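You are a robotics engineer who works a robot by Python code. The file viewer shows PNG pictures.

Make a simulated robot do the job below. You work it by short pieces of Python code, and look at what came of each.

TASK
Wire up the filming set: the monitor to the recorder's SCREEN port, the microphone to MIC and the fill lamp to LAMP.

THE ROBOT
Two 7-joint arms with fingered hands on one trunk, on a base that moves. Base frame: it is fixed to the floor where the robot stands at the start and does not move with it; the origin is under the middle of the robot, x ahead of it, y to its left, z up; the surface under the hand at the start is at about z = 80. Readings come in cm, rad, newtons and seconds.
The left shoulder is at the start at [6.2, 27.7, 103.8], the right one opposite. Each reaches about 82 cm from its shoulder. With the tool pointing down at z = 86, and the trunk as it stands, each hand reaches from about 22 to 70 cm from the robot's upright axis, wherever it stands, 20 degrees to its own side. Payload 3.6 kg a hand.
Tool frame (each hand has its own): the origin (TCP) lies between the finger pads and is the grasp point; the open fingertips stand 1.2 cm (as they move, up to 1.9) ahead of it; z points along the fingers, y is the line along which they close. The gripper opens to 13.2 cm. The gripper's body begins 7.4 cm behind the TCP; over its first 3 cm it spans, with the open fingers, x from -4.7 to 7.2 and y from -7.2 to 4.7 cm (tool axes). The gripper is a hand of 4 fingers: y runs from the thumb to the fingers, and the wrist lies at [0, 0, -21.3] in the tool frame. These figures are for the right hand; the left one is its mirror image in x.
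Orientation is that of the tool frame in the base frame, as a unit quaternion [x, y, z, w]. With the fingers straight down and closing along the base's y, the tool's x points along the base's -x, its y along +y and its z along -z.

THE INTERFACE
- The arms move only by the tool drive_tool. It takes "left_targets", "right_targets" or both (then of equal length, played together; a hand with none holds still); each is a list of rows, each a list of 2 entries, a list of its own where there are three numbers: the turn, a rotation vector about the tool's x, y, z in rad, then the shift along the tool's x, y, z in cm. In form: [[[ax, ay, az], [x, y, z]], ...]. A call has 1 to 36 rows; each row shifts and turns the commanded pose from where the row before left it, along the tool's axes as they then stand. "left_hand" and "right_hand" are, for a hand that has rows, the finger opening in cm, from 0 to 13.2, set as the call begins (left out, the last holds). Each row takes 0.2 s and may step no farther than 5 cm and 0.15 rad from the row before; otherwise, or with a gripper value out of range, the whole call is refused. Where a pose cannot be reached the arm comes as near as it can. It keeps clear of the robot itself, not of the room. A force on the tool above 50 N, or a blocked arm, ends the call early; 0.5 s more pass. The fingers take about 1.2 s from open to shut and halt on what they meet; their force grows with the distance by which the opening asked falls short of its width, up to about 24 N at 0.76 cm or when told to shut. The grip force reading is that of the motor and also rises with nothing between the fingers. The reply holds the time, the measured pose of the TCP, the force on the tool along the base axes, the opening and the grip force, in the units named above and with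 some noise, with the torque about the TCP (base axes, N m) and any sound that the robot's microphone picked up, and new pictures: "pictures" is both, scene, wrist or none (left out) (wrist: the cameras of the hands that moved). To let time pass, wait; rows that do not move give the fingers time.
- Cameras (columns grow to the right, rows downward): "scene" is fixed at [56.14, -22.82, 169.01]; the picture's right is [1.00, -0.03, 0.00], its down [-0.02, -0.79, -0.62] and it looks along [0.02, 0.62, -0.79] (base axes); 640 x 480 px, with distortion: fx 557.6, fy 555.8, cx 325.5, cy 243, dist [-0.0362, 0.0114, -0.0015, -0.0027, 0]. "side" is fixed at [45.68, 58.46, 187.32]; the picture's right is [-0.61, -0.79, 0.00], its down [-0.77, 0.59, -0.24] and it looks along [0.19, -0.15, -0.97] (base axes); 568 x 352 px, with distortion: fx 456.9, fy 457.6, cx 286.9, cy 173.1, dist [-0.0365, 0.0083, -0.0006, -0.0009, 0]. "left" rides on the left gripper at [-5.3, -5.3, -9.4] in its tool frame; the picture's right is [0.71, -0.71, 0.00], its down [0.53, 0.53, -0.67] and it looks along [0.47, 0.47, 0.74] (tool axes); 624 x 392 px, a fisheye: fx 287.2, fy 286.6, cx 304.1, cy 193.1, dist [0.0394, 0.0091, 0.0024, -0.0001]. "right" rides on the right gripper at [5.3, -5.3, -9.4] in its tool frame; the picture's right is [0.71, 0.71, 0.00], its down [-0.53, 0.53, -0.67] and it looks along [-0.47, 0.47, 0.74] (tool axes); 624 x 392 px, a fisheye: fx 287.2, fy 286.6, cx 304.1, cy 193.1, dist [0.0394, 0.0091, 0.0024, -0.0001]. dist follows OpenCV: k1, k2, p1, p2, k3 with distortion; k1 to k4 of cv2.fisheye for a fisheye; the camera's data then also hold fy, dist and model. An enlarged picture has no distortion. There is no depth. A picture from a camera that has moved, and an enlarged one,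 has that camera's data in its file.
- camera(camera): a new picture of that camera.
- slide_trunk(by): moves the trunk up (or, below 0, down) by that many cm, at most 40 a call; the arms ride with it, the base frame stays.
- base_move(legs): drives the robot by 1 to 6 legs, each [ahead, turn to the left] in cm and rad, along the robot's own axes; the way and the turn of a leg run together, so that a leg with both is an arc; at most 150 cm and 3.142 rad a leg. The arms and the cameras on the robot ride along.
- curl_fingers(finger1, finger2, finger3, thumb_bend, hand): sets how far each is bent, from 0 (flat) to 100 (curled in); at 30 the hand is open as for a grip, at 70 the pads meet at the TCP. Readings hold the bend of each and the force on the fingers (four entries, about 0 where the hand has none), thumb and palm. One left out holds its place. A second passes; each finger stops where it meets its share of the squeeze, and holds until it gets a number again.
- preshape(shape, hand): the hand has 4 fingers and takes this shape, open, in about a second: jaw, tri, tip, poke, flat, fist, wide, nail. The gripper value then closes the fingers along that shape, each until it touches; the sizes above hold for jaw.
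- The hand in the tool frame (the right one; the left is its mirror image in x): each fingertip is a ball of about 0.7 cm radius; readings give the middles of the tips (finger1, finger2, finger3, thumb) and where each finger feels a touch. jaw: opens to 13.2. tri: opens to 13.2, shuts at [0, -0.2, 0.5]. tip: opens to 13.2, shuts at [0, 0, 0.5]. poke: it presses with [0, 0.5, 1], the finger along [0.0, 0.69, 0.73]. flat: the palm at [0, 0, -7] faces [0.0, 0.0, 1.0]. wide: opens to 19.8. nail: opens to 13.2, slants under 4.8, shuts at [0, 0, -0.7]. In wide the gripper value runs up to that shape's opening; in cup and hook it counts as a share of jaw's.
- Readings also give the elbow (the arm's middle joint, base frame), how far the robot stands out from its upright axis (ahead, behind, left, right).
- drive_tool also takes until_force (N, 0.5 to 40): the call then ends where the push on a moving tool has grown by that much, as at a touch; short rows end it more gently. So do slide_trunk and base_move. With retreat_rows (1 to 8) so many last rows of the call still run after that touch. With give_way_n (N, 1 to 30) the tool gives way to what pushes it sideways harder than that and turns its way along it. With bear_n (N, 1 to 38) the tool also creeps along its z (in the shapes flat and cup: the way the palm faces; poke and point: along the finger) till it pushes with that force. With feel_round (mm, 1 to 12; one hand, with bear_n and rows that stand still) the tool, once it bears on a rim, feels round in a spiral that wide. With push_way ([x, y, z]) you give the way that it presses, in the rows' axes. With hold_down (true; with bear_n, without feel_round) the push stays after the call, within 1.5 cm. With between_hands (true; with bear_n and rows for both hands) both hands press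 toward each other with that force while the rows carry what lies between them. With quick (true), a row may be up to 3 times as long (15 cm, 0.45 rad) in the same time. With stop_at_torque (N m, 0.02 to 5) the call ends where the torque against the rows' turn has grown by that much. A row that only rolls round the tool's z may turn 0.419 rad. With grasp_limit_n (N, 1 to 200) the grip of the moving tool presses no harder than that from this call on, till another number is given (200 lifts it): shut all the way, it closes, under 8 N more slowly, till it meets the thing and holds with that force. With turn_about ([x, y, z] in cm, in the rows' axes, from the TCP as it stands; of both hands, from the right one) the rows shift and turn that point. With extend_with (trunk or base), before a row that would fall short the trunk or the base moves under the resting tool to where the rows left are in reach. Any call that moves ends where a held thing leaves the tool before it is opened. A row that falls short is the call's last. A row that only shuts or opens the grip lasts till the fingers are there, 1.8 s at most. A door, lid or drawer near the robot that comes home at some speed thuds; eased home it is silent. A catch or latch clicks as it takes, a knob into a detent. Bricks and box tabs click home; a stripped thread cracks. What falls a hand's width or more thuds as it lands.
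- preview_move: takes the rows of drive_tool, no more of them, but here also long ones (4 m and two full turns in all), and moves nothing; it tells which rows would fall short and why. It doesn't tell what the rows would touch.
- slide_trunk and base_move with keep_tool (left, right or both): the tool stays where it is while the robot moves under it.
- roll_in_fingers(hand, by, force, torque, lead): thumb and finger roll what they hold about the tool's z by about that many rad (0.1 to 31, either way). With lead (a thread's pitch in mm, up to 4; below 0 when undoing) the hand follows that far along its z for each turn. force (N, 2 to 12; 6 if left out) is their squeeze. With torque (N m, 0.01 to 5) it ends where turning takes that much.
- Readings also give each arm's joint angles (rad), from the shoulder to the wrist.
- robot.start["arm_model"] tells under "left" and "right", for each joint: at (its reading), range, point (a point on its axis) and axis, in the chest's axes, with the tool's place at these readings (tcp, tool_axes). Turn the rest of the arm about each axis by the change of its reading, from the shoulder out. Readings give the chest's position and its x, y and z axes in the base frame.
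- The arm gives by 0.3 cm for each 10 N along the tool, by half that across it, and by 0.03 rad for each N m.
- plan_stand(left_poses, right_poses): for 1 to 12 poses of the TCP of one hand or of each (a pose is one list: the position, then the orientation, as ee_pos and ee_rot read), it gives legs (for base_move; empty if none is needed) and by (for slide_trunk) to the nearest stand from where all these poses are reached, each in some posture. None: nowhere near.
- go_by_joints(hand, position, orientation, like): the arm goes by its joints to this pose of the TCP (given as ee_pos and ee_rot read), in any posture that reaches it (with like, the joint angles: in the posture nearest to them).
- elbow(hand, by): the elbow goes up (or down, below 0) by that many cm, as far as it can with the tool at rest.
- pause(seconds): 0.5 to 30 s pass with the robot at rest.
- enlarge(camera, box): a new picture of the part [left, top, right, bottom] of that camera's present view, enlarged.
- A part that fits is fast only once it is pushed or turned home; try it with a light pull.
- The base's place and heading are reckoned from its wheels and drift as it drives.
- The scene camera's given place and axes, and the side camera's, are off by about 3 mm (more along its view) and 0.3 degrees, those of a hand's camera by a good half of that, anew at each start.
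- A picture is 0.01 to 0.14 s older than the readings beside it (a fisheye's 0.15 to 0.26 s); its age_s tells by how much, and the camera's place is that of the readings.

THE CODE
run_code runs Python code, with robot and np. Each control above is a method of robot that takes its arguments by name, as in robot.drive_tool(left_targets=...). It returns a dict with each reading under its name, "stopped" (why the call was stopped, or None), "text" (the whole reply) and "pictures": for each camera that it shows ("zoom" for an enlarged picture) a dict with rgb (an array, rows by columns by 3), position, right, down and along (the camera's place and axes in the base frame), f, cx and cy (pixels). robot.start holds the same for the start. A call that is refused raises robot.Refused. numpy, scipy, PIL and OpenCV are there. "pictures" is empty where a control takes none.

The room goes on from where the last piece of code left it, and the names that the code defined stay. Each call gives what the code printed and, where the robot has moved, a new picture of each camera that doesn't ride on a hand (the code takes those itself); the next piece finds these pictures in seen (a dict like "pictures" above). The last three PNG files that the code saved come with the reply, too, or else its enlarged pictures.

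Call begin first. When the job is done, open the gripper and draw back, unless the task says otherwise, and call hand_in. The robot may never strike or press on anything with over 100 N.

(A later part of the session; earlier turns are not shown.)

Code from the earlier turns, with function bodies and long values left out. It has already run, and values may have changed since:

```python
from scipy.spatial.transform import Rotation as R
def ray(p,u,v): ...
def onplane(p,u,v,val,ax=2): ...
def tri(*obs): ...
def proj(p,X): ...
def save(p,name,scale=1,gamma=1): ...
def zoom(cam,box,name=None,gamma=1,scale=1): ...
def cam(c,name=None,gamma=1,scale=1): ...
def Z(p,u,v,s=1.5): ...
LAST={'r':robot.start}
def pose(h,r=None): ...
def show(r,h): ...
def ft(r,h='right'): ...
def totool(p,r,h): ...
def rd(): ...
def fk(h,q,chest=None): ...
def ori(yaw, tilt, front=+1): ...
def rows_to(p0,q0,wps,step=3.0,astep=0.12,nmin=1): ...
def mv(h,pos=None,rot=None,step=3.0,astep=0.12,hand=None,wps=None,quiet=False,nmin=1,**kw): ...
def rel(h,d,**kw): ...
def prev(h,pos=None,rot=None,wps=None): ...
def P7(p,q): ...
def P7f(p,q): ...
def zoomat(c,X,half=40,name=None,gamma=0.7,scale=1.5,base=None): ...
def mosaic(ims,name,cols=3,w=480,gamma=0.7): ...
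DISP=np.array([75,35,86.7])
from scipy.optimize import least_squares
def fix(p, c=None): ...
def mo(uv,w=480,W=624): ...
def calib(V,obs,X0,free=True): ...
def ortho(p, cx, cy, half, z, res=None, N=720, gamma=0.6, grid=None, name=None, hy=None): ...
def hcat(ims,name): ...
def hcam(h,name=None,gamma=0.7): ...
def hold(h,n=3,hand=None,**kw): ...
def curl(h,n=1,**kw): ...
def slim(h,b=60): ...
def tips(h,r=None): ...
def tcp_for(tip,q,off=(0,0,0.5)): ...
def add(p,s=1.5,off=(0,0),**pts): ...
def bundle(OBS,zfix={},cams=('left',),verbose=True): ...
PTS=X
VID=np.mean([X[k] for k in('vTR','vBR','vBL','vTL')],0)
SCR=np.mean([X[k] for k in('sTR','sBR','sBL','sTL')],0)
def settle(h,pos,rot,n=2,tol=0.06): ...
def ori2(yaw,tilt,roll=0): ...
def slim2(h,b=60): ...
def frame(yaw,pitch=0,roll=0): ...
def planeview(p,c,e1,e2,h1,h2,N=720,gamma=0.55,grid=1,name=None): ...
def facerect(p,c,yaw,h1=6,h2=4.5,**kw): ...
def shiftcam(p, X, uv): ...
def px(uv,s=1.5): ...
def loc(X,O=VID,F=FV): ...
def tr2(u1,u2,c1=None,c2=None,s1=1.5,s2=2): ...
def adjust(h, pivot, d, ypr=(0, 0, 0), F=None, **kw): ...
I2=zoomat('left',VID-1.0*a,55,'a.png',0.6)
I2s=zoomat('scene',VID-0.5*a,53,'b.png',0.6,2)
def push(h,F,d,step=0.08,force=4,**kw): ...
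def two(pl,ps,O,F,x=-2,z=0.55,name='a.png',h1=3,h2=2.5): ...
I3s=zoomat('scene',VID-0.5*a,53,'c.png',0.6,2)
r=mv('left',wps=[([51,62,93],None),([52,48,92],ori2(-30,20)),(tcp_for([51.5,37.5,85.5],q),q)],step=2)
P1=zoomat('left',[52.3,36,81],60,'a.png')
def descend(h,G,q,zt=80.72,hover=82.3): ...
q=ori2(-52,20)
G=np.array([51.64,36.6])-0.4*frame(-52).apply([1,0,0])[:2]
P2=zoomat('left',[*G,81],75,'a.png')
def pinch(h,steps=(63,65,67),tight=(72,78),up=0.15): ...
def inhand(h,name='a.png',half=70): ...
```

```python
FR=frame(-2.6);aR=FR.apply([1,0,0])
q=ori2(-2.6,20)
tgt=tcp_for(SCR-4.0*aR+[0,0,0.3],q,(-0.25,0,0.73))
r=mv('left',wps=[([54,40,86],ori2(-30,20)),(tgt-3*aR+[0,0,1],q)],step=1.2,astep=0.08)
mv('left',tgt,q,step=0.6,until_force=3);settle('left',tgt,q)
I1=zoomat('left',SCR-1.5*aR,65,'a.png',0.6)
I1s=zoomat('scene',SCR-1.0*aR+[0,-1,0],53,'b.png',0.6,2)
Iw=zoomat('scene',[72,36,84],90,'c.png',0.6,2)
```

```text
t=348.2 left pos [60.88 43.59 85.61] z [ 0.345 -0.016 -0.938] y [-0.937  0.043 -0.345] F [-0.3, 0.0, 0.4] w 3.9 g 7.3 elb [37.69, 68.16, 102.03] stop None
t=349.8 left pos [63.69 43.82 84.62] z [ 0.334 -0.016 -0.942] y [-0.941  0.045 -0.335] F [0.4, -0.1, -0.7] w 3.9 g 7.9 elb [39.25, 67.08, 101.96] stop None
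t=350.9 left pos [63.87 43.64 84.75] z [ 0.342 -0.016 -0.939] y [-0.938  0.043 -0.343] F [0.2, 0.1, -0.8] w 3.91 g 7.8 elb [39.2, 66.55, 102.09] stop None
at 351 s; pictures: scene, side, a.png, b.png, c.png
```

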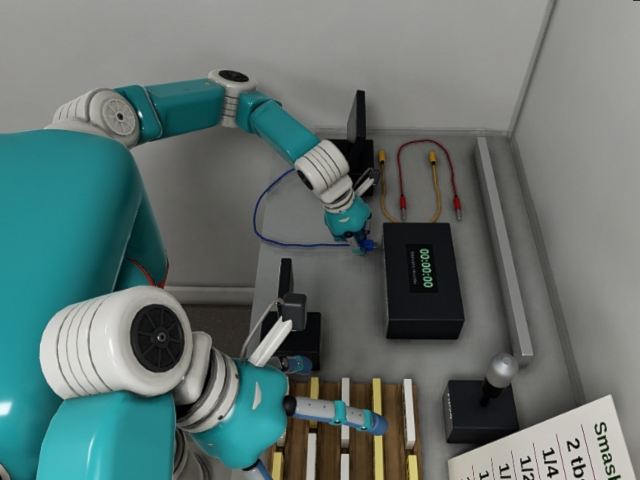

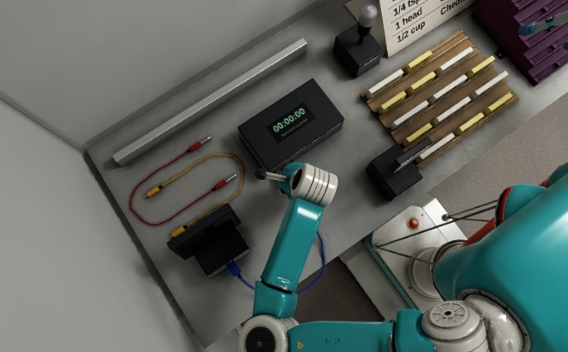

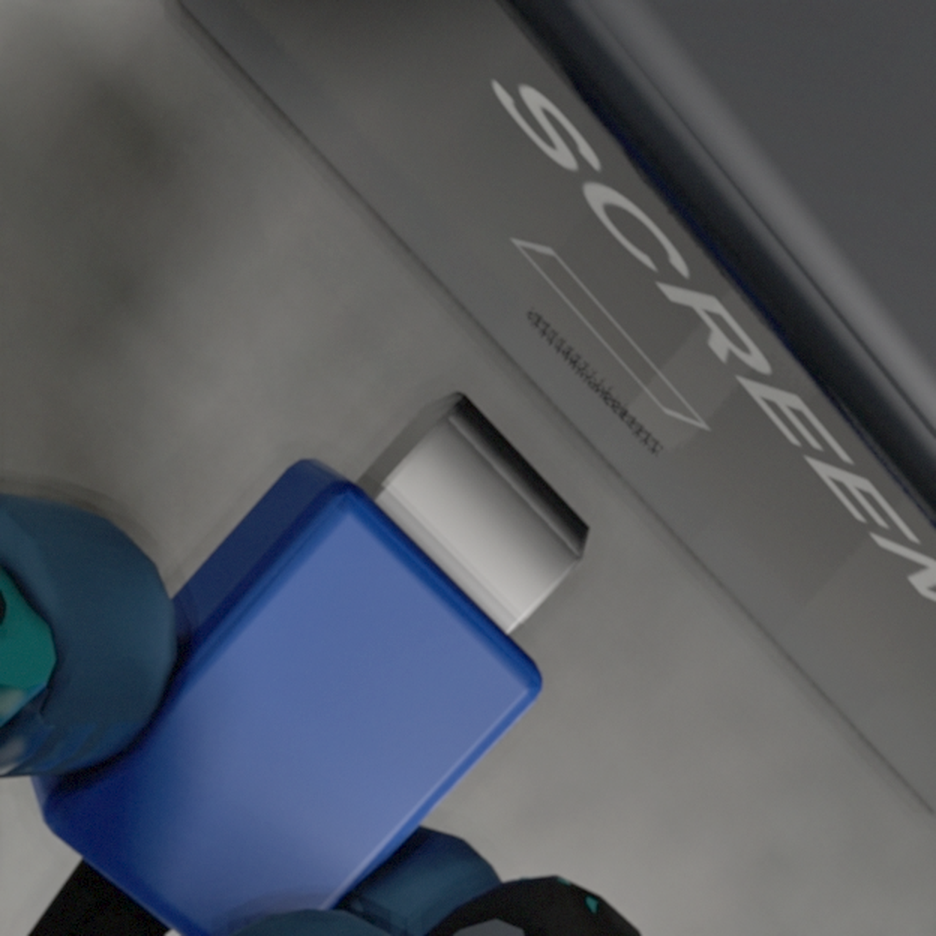

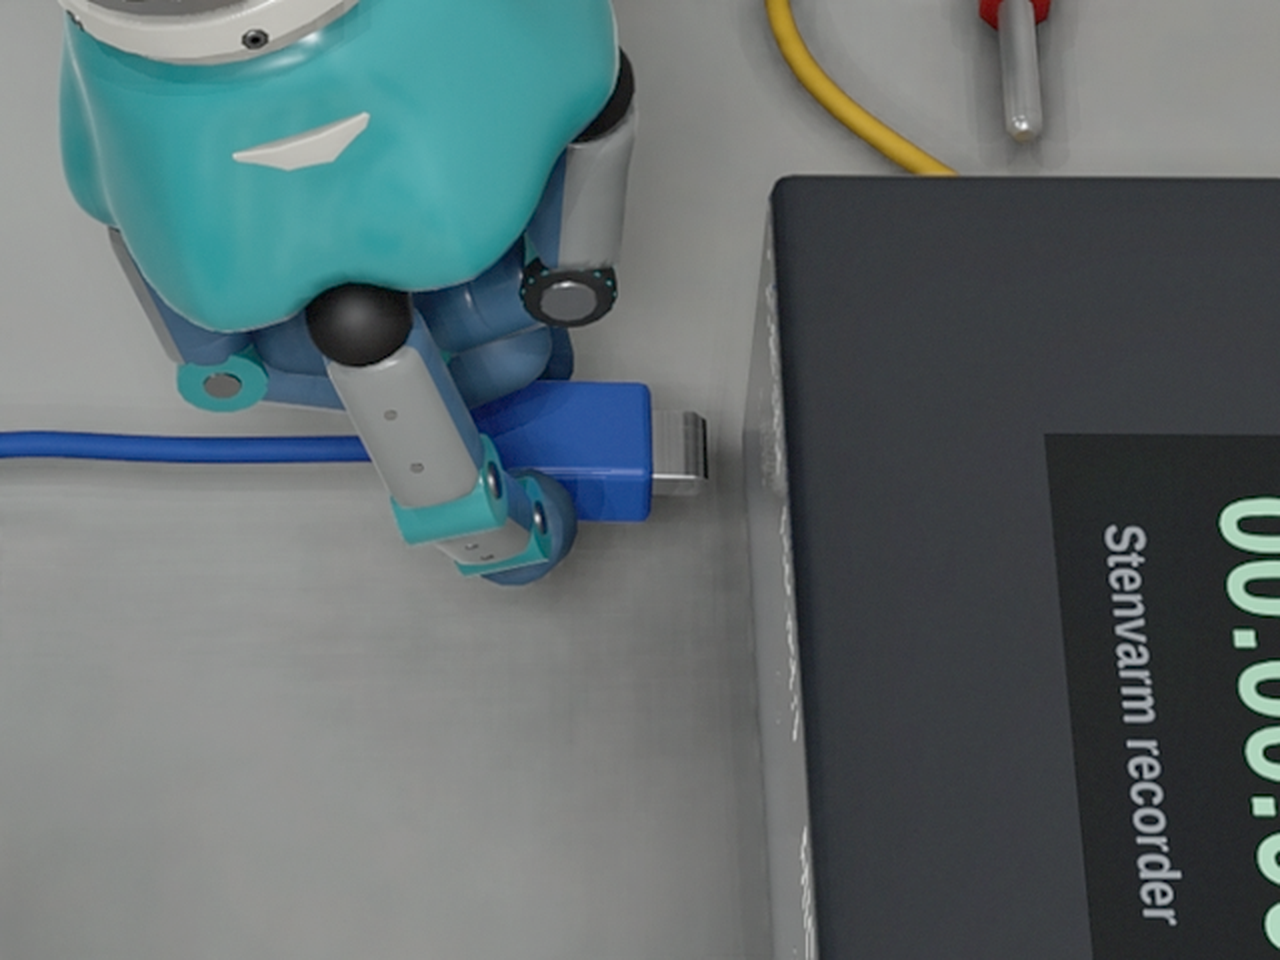

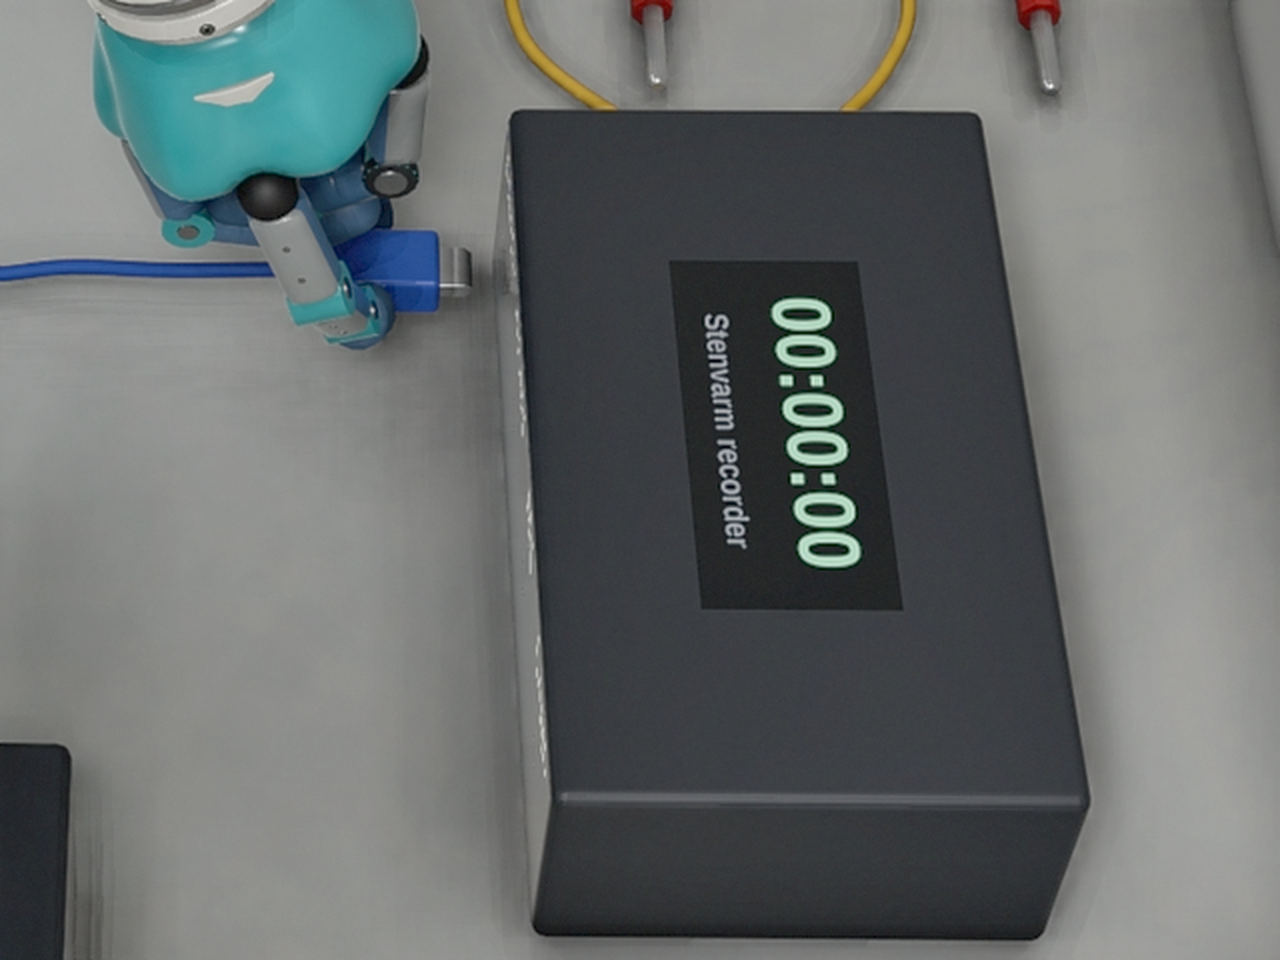

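```python
def applycam(p,x):
    q=dict(p);dR=R.from_rotvec(x[:3])
    for k in('right','down','along'): q[k]=dR.apply(p[k])
    q['position']=np.array(p['position'])+x[3:];return q
SOBS=[(Iw,PTS[k],px(uv,2)) for k,uv in dict(dD=(669,261),dA=(858,262),dB=(903,610),dC=(701,609)).items()]
SOBS.append((I3s,VID+[0,-0.08,0.12],px((727,486),2)))
def fitscene():
    f=lambda x:np.r_[np.concatenate([(proj(applycam(p,x),X)[0]-uv)/p['f']*110/0.05 for p,X,uv in SOBS]),x[:3]/0.012,x[3:]/1.2]
    s=least_squares(f,np.zeros(6));print(s.x,(s.fun[:-6]*0.05).round(2));return s.x
SC=fitscene()
def sc(p): return applycam(p,SC)
i1=shiftcam(I1,[PTS[k] for k in('sTR','sBL','sTL','sBR')],px([(710,430),(510,239),(550,248),(668,413)]))
i1s=sc(I1s)
def T(u1,u2,O,F,c1,c2,s1=1.5,s2=2):
    X,e=tri((c1,*px(u1,s1)),(c2,*px(u2,s2)));return F.inv().apply(X-O),e
for n,u1,u2 in [('metal top +y',(449,420),(697,411)),('metal top -y',(577,560),(698,478)),('metal -y at body',(510,631),(653,478)),('body -y',(541,684),(649,473)),('body +y',(345,492),(648,383))]:
    print(n,T(u1,u2,SCR,FR,i1,i1s))
two(i1,i1s,SCR,FR,x=-2.5,z=0.22)
```

```text
[ 0.006  0.008  0.002 -0.153 -0.054 -0.719] [-0.02  0.   -0.04 -0.    0.02  0.01  0.03 -0.    0.02 -0.01]
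camshift [ 0.007 -0.002] res px [ 3.2  0.9 -2.   0.   2.6 -7.9 -3.7  7.5]
metal top +y (array([-1.024,  0.463,  0.011]), [0.06, 0.06])
metal top -y (array([-1.063, -0.898,  0.002]), [0.06, 0.06])
metal -y at body (array([-1.743, -0.888, -0.013]), [0.03, 0.03])
body -y (array([-1.858, -1.118,  0.409]), [0.04, 0.04])
body +y (array([-1.818,  0.789,  0.322]), [0.06, 0.06])
at 351 s; pictures: a.png
```

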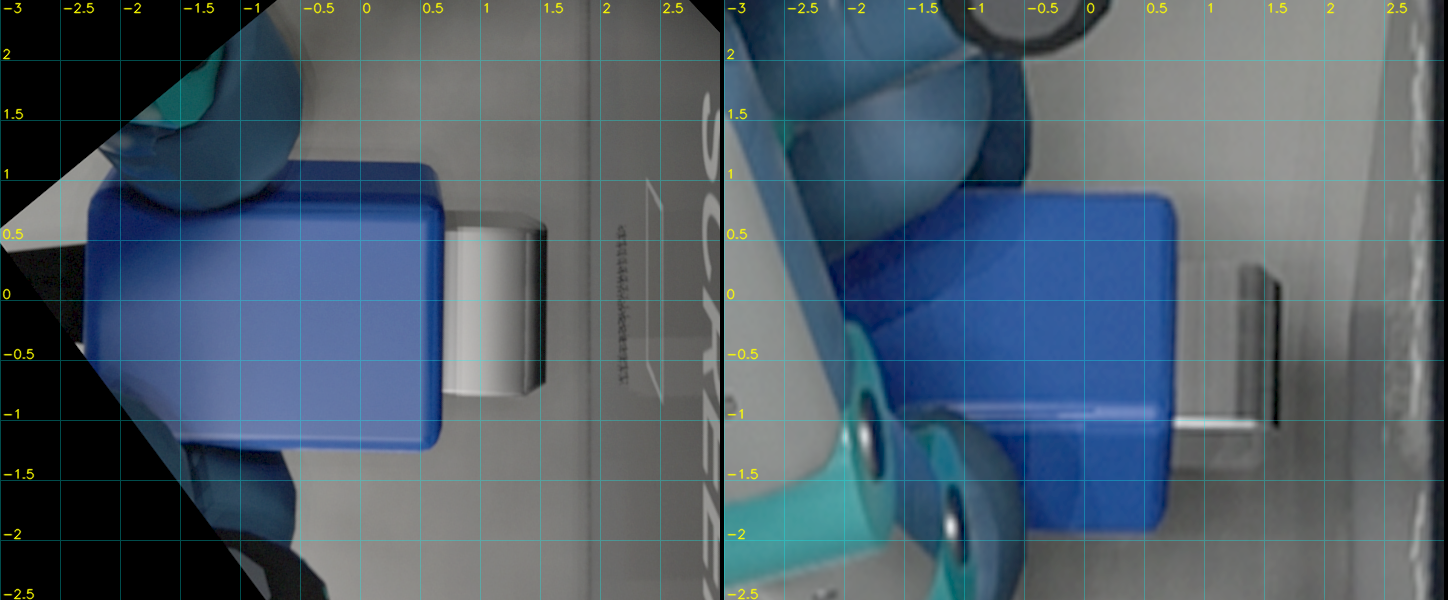

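```python
adjust('left',SCR+FR.apply([-0.88,-0.2,-0.21]),[0.4,0.2,0.21],(0.6,-1,1),FR)
def look2(O,F,x=-2,z=0.22,half=60,name='a.png',h='left'):
    global I2,I2s
    I2=zoomat(h,O+F.apply([x*0.6,0,0]),half);I2s=sc(zoomat('scene',O+F.apply([-1,-1,0]),53))
    two(I2,I2s,O,F,x=x,z=z,name=name)
look2(SCR,FR,z=0)
```

```text
err [0.119 0.062 0.031] [-0.135 -0.32   0.056] F [ 0.136  0.306 -0.32 ] None
at 352 s; pictures: scene, side, a.png
```

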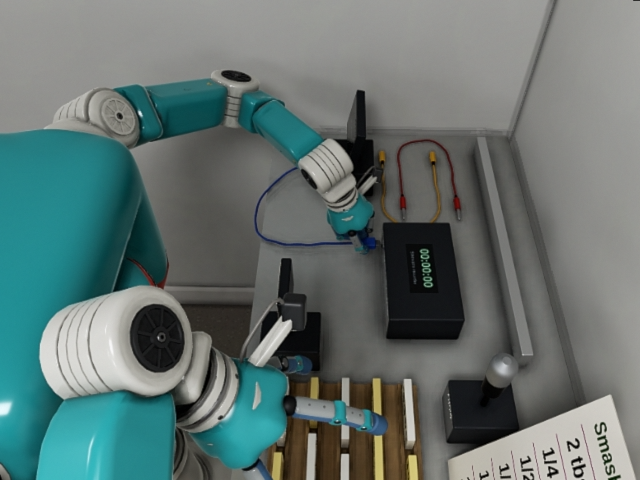

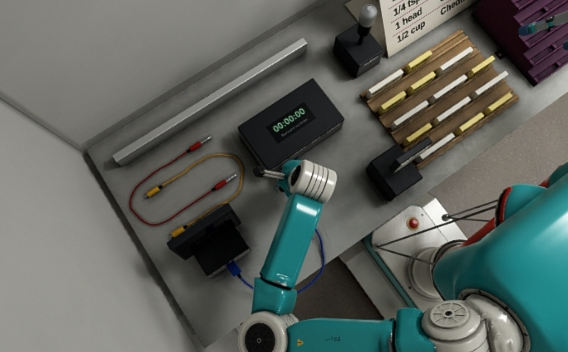

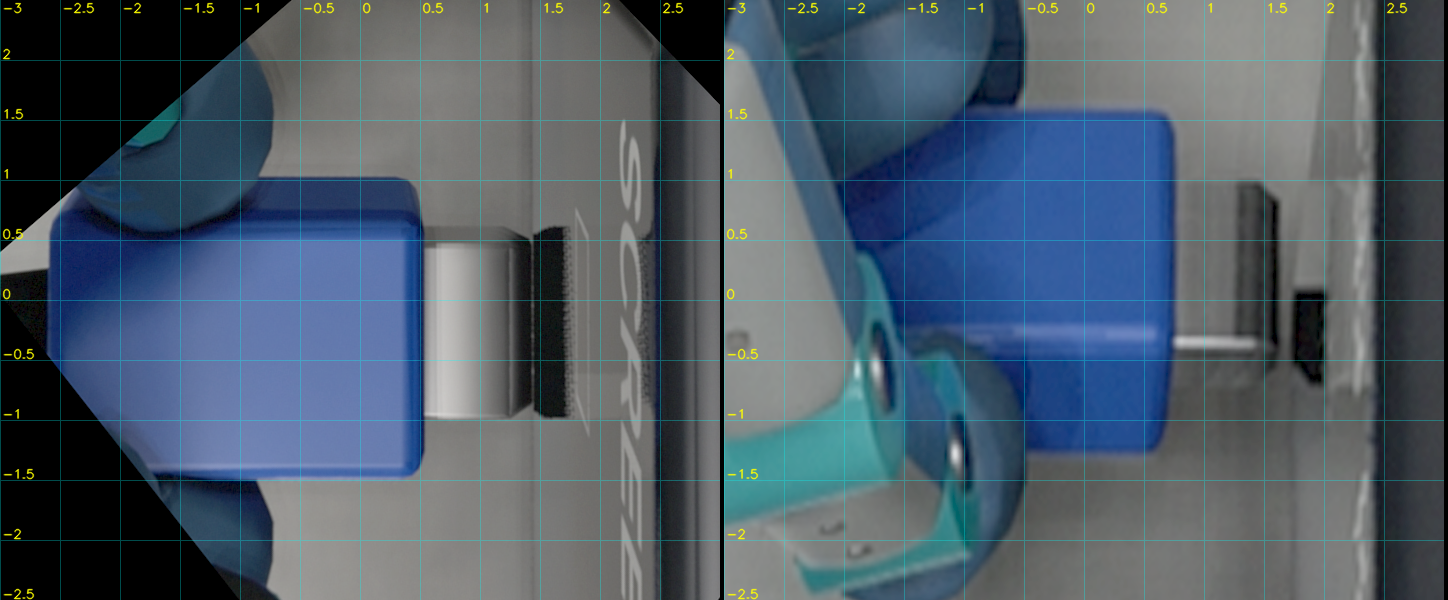

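```python
r=push('left',FR,[0.25,-0.04,-0.08],force=4)
r=push('left',FR,[1.2,0,0],force=7)
look2(SCR,FR,z=0)
```

```text
moved [ 0.318 -0.166 -0.07 ] Fstop [-0.209  0.191 -0.3  ] F [-0.138 -0.056 -0.25 ] fing [7.5, 0.0, 7.5, 0.0, 0.0, 0.0]  []
t=356.7 left pos [65.19 43.57 84.97] z [ 0.321  0.002 -0.947] y [-0.946  0.039 -0.321] F [-3.9, 1.1, 0.7] w 3.93 g 8.2 elb [40.65, 65.88, 101.97] stop stopped in row 13 (left hand): the force on the tool changed by as much as was asked; the commanded pose now lies on the row's line, as far along as the tool got
moved [ 0.443 -0.05   0.03 ] Fstop [-3.946  0.922  0.7  ] F [-3.154  0.668  0.5  ] fing [8.3, 0.0, 7.6, 0.1, 0.0, 0.0] stopped in row 13 (left hand): the force on the tool changed []
at 357 s; pictures: scene, side, a.png
```

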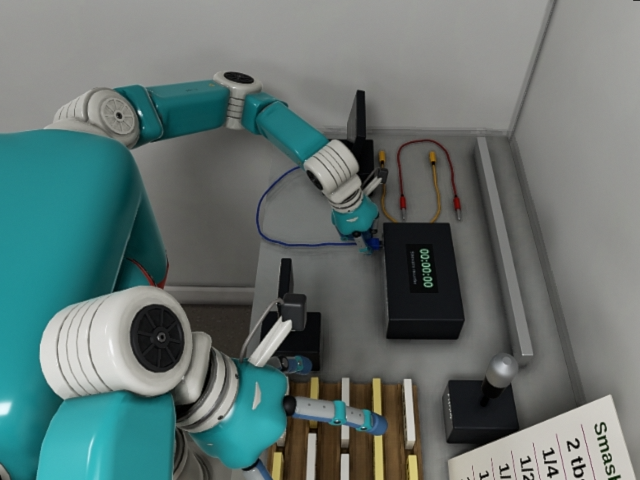

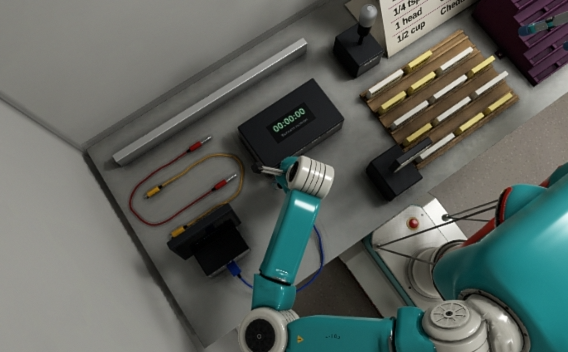

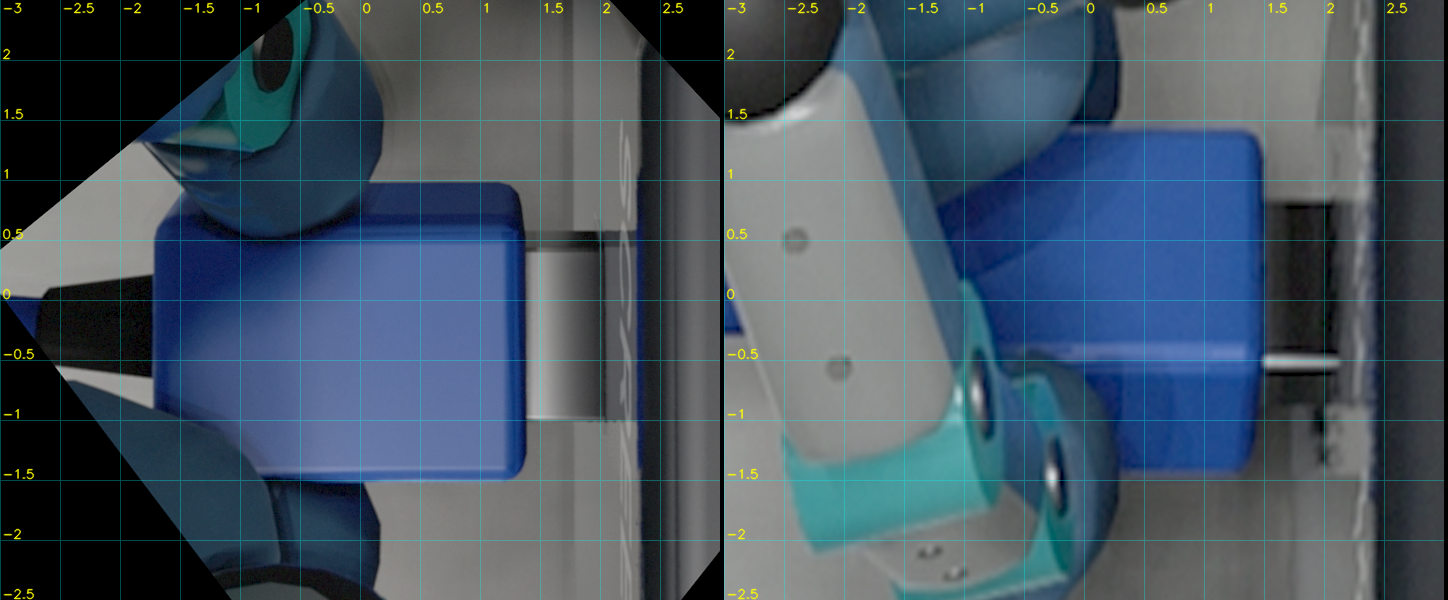

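```python
r=push('left',FR,[0.8,0.03,0],force=10)
look2(SCR,FR,z=0)
```

```text
moved [ 0.812 -0.023 -0.11 ] Fstop [-6.026  0.427 -0.4  ] F [-5.736  1.101 -0.14 ] fing [6.6, 0.0, 5.7, 0.1, 0.0, 0.0]  []
at 360 s; pictures: scene, side, a.png
```

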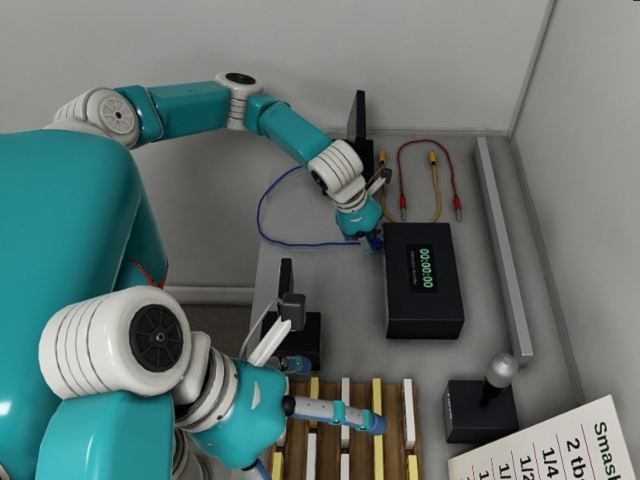

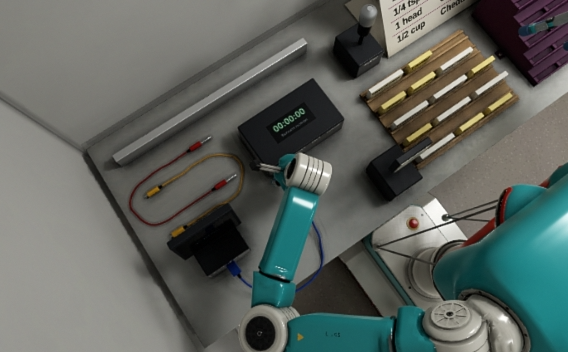

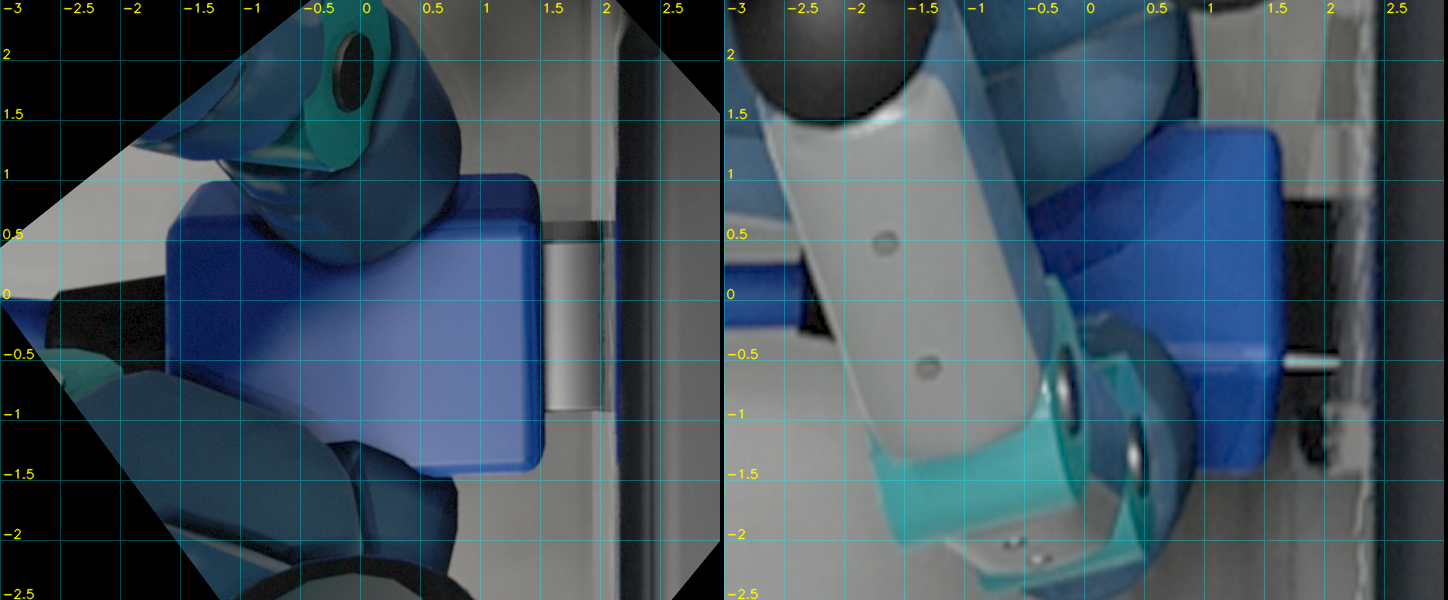

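```python
def locF(X,O,F): return F.inv().apply(np.array(X)-O)
def tipmid(h,O,F): return locF(tips(h)[[0,2]].mean(0),O,F)
r=curl('left',1,finger1=61,finger3=61);ft(r,'left');rd()
t=tipmid('left',SCR,FR);print(t)
r=push('left',FR,[-4.45-t[0],0-t[1],0],step=0.4,force=4)
look2(SCR,FR,x=-2.5,z=0,name='a.png',half=70)
t=tipmid('left',SCR,FR);print(t)
r=push('left',FR,[-4.45-t[0],0-t[1],-0.8-t[2]],step=0.25,force=4)
r=curl('left',1,finger1=68,finger3=68);r=curl('left',1,finger1=71,finger3=71);r=curl('left',1,finger1=73,finger3=73);ft(r,'left');rd()
print(tipmid('left',SCR,FR),locF(pose('left')[0],SCR,FR))
look2(SCR,FR,x=-2.5,z=0,name='b.png',half=70)
```

```text
fingers [[-2.15, -0.01, 0.59], [0.03, -0.59, -2.29], [2.1, -0.02, 0.44], [0.03, 2.26, -3.8]] [61.0, 87.0, 61.0, 100.0] 3.92 [0.0, 0.1, 0.1, 0.1, 0.0, 0.0] 0.0
[-1.782 -0.266  0.697]
moved [-2.546  0.505  0.11 ] Fstop [-0.686 -0.331 -0.3  ] F [0.01  0.211 0.17 ] fing [0.0, 0.0, 0.1, 0.0, 0.0, 0.0]  []
[-4.327  0.239  0.807]
moved [-0.137 -0.517 -1.52 ] Fstop [-0.322  0.486  1.1  ] F [0.019 0.021 0.02 ] fing [0.1, 0.0, 0.0, 0.1, 0.0, 0.1]  []
fingers [[-0.48, -0.01, 0.28], [0.03, -0.59, -2.29], [0.53, -0.03, 0.4], [-0.02, 2.48, -3.85]] [71.0, 87.0, 71.0, 100.0] 3.27 [0.1, 0.0, 0.0, 0.0, 0.0, 0.0] 0.1
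[-4.517 -0.321 -0.547] [-4.648 -0.301 -0.232]
at 370 s; pictures: scene, side, a.png, b.png
```

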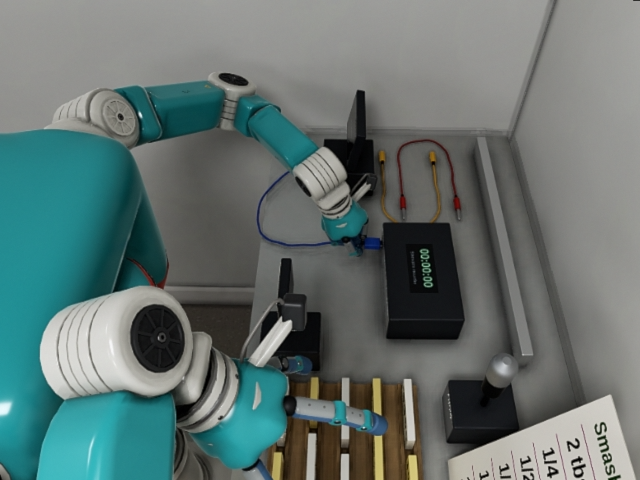

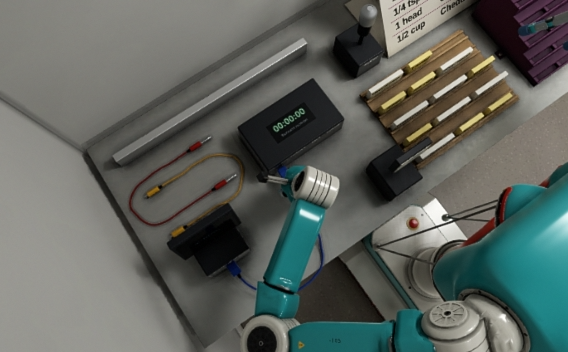

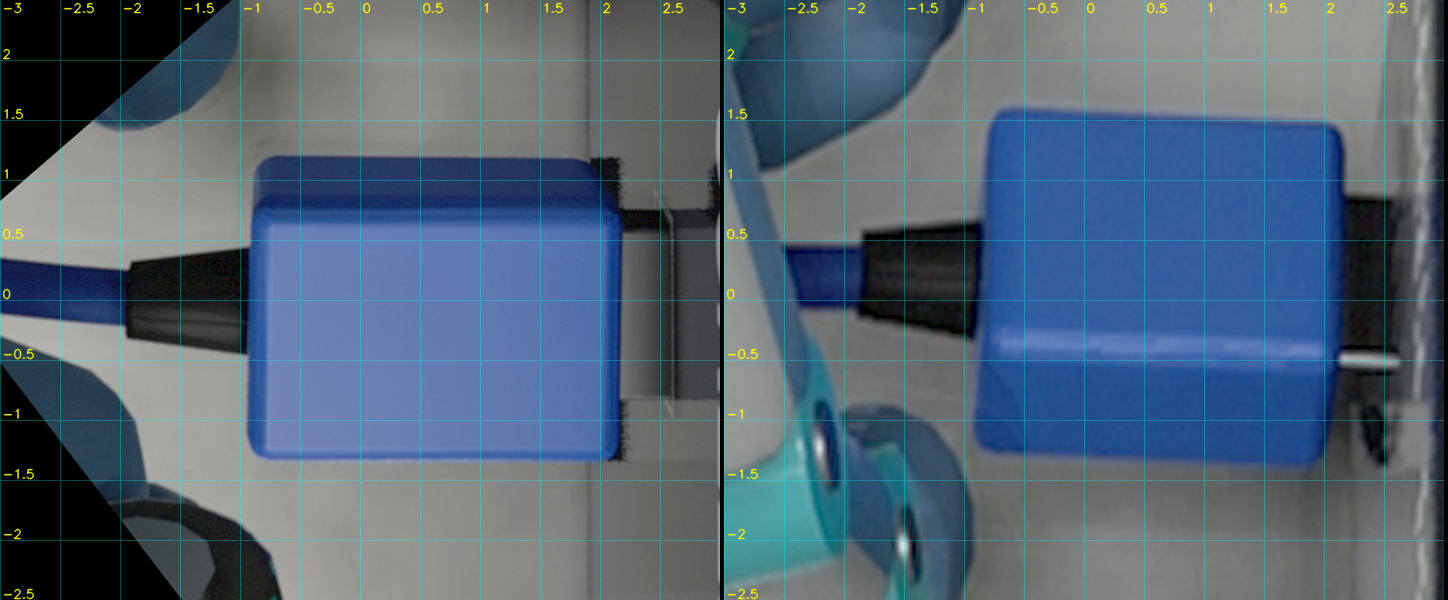

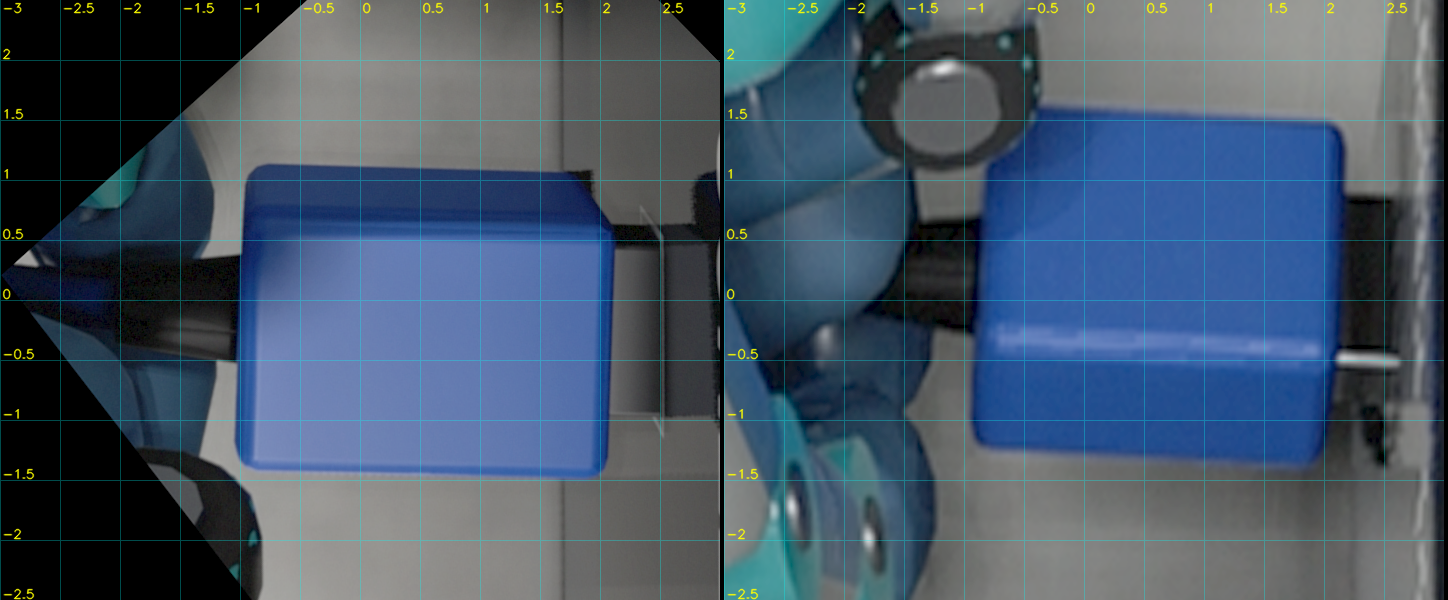

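```python
r=push('left',FR,[0.3,0.2,0.08],step=0.1,force=5);print(tipmid('left',SCR,FR))
r=push('left',FR,[1.35,0,0],step=0.08,force=16);print(tipmid('left',SCR,FR))
look2(SCR,FR,x=-2.5,z=0,name='b.png',half=70)
```

```text
moved [ 0.334  0.356 -0.06 ] Fstop [-0.286 -0.313 -0.1  ] F [ 0.3   -0.217 -0.25 ] fing [0.0, 0.0, 0.0, 0.1, 0.1, 0.1]  []
[-4.165  0.111 -0.642]
moved [ 0.62   0.008 -0.39 ] Fstop [-10.031   0.445   0.3  ] F [-10.67    1.528  -0.43 ] fing [11.0, 0.0, 7.6, 0.1, 0.0, 0.0]  []
[-3.594 -0.117 -1.005]
at 376 s; pictures: scene, side, b.png
```

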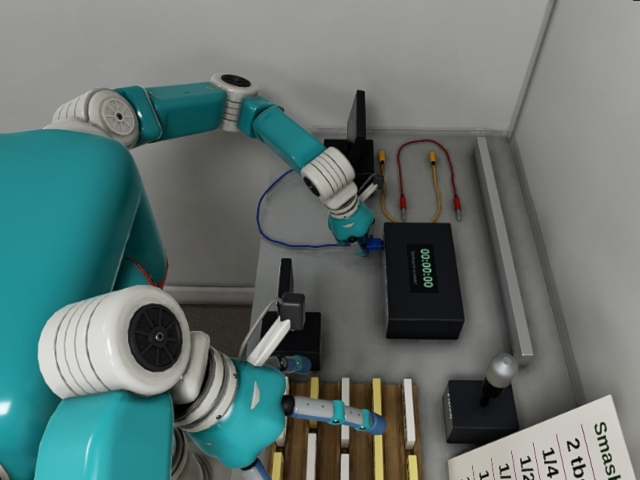

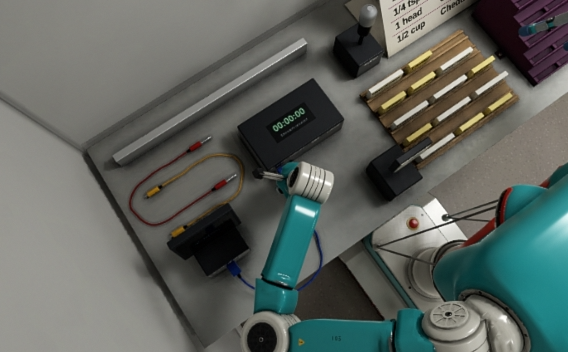

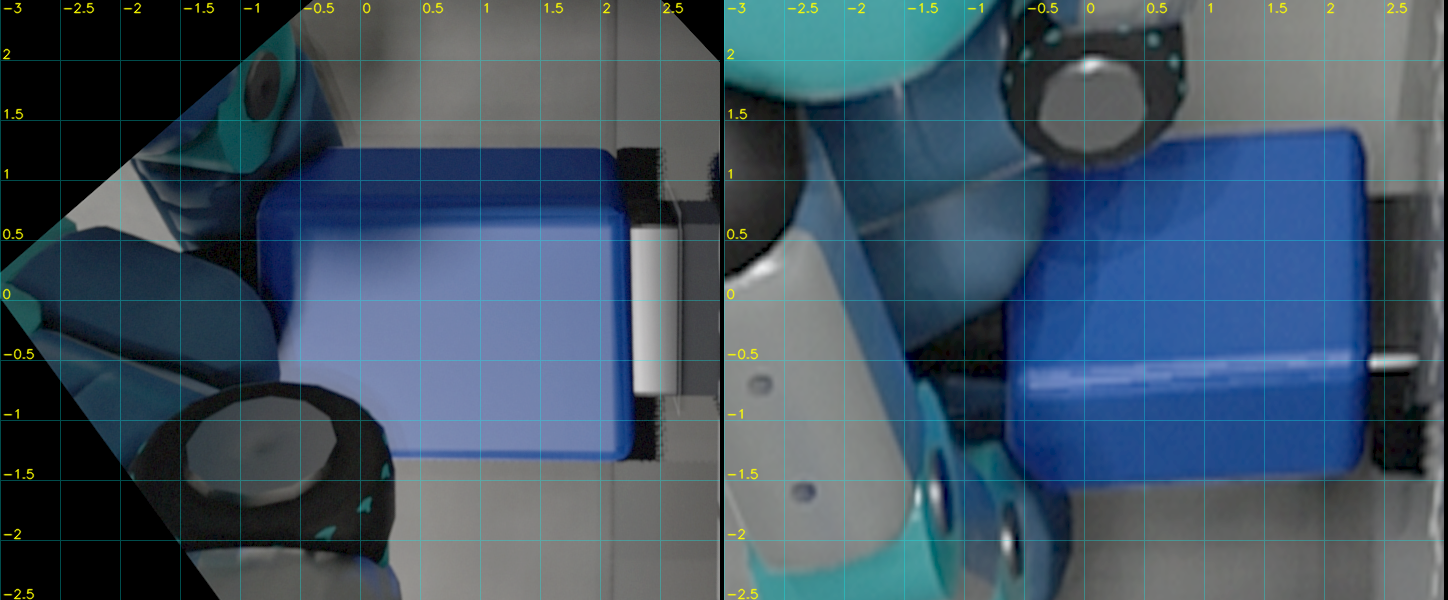

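```python
r=push('left',FR,[-0.9,0,0],step=0.15,force=30)
r=curl('left',1,finger1=60,finger3=60);ft(r,'left')
r=push('left',FR,[-2.0,0,4],step=0.7,force=4)
slim2('right',70)
for P,yaw,t in [([76,39,88],45,45),([75,38,88],45,50),([74,37,88],45,45),([73,36,88],45,40)]:
    print(P,t);prev('right',wps=[([62,12,112],ori2(yaw,t)),(np.array(P)+[0,0,8],None),(P,None)])
print(LAST['r']['right_joint angles'])
```

```text
t=377.1 left pos [64.46 43.89 82.94] z [ 0.321  0.002 -0.947] y [-0.946  0.042 -0.321] F [-2.8, 0.2, -0.7] w 3.2 g 0.0 elb [39.58, 66.4, 101.23] stop stopped in row 3 (left hand): the held thing left the tool; the commanded pose is now the measured one
moved [-0.038 -0.042 -0.12 ] Fstop [-2.806  0.073 -0.7  ] F [-3.182  0.196 -0.63 ] fing [0.0, 0.1, 0.0, 0.0, 0.0, 0.1] stopped in row 3 (left hand): the held thing left the tool;  []
fingers [[-2.89, -0.02, 0.54], [0.03, -0.59, -2.29], [2.26, 0.0, 0.48], [0.02, 2.37, -3.83]] [57.0, 87.0, 60.0, 100.0] 4.17 [0.1, 0.0, 0.0, 0.0, 0.0, 0.0] 0.1
moved [-2.061 -0.024  4.01 ] Fstop [ 0.018 -0.4    0.   ] F [-0.032 -0.182  0.05 ] fing [0.0, 0.0, 0.0, 0.0, 0.1, 0.1]  []
fingers [[0.71, -0.03, 0.52], [-0.02, -0.49, -2.11], [-0.71, 0.0, 0.59], [0.07, 2.25, -3.71]] [70.0, 86.0, 70.0, 100.0] 3.41 [0.1, 0.1, 0.0, 0.0, 0.0, 0.0] 0.2
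[76, 39, 88] 45
right hand would fall short: row 15, 16, 17 (row 15: the arm would meet the robot's body; short by 4.1 cm and 0.0 rad; no clear posture reaches the last pose from here; it does with the base 10.0 cm ahead and 0.0 to the left and the trunk moved by -30.0; with extend_with the robot looks for a place from which the rows are in reach)
right fingertips at the last pose, as now bent (base frame): [[76.7, 38.7, 87.6], [75.2, 38.2, 89.8], [75.8, 39.8, 87.5], [73.0, 36.0, 88.9]]
[75, 38, 88] 50
right hand would fall short: row 15, 16, 17 (row 15: the arm would meet the robot's body; short by 1.4 cm and 0.0 rad; the last pose is in reach with the trunk moved by -35.0 cm; with extend_with the robot looks for a place from which the rows are in reach)
right fingertips at the last pose, as now bent (base frame): [[75.8, 37.8, 87.6], [74.1, 37.1, 89.6], [74.8, 38.9, 87.5], [71.9, 35.0, 88.5]]
[74, 37, 88] 45
right hand would fall short: row 15, 16, 17 (row 15: the arm would meet the robot's body; short by 1.2 cm and 0.0 rad; the last pose is in reach with the trunk moved by -30.0 cm; with extend_with the robot looks for a place from which the rows are in reach)
right fingertips at the last pose, as now bent (base frame): [[74.8, 36.8, 87.6], [73.2, 36.2, 89.8], [73.8, 37.8, 87.5], [71.0, 34.0, 88.9]]
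[73, 36, 88] 40
right hand would fall short: row 14, 15, 16 (row 14: the arm would meet the robot's body; short by 1.0 cm and 0.0 rad; the last pose is in reach with the trunk moved by -30.0 cm; with extend_with the robot looks for a place from which the rows are in reach)
right fingertips at the last pose, as now bent (base frame): [[73.7, 35.7, 87.5], [72.3, 35.3, 89.8], [72.7, 36.7, 87.5], [70.0, 33.1, 89.3]]
[1.749, 1.183, -0.799, 2.257, -1.403, 1.813, -0.119]
at 394 s; pictures: scene, side
```

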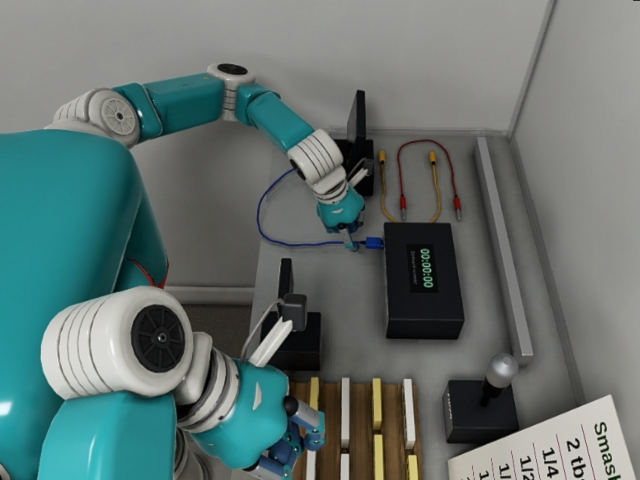

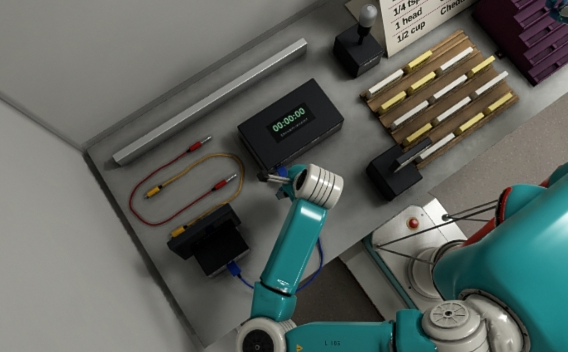

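```python
r=mv('left',[60,43.8,96],None,step=2)
r=robot.base_move(legs=[[7,0]],until_force=10);LAST['r']=r;print(r['stopped'],r['robot x, y, heading'],r['stands out'],r['chest position'])
rd();show(LAST['r'],'left')
K1=zoomat('left',DISP,100,'a.png')
print((proj(fix(K1),[PTS[k] for k in('dA','dB','dC','dD')])+.5)*1.5)
zoom('side',[300,130,568,300],'b.png',0.8,1.7)
```

```text
t=395.4 left pos [60.04 43.86 96.  ] z [ 0.322  0.004 -0.947] y [-0.946  0.039 -0.322] F [0.5, -0.4, -0.6] w 3.95 g 0.0 elb [40.56, 68.73, 108.04] stop None
None [25.09, 15.38, -0.043] [44.3, 25.2, 61.1, 54.6] [25.85, 15.07, 114.47]
t=398.2 left pos [66.8  43.55 96.14] z [ 0.32   0.003 -0.947] y [-0.947  0.042 -0.319] F [-0.3, 0.0, -0.5] w 3.95 g 0.1 elb [47.57, 67.96, 107.57] stop None
[[274.772 273.79 ]
 [516.563 629.666]
 [364.667 773.107]
 [ 97.349 473.409]]
at 398 s; pictures: scene, side, a.png, b.png
```

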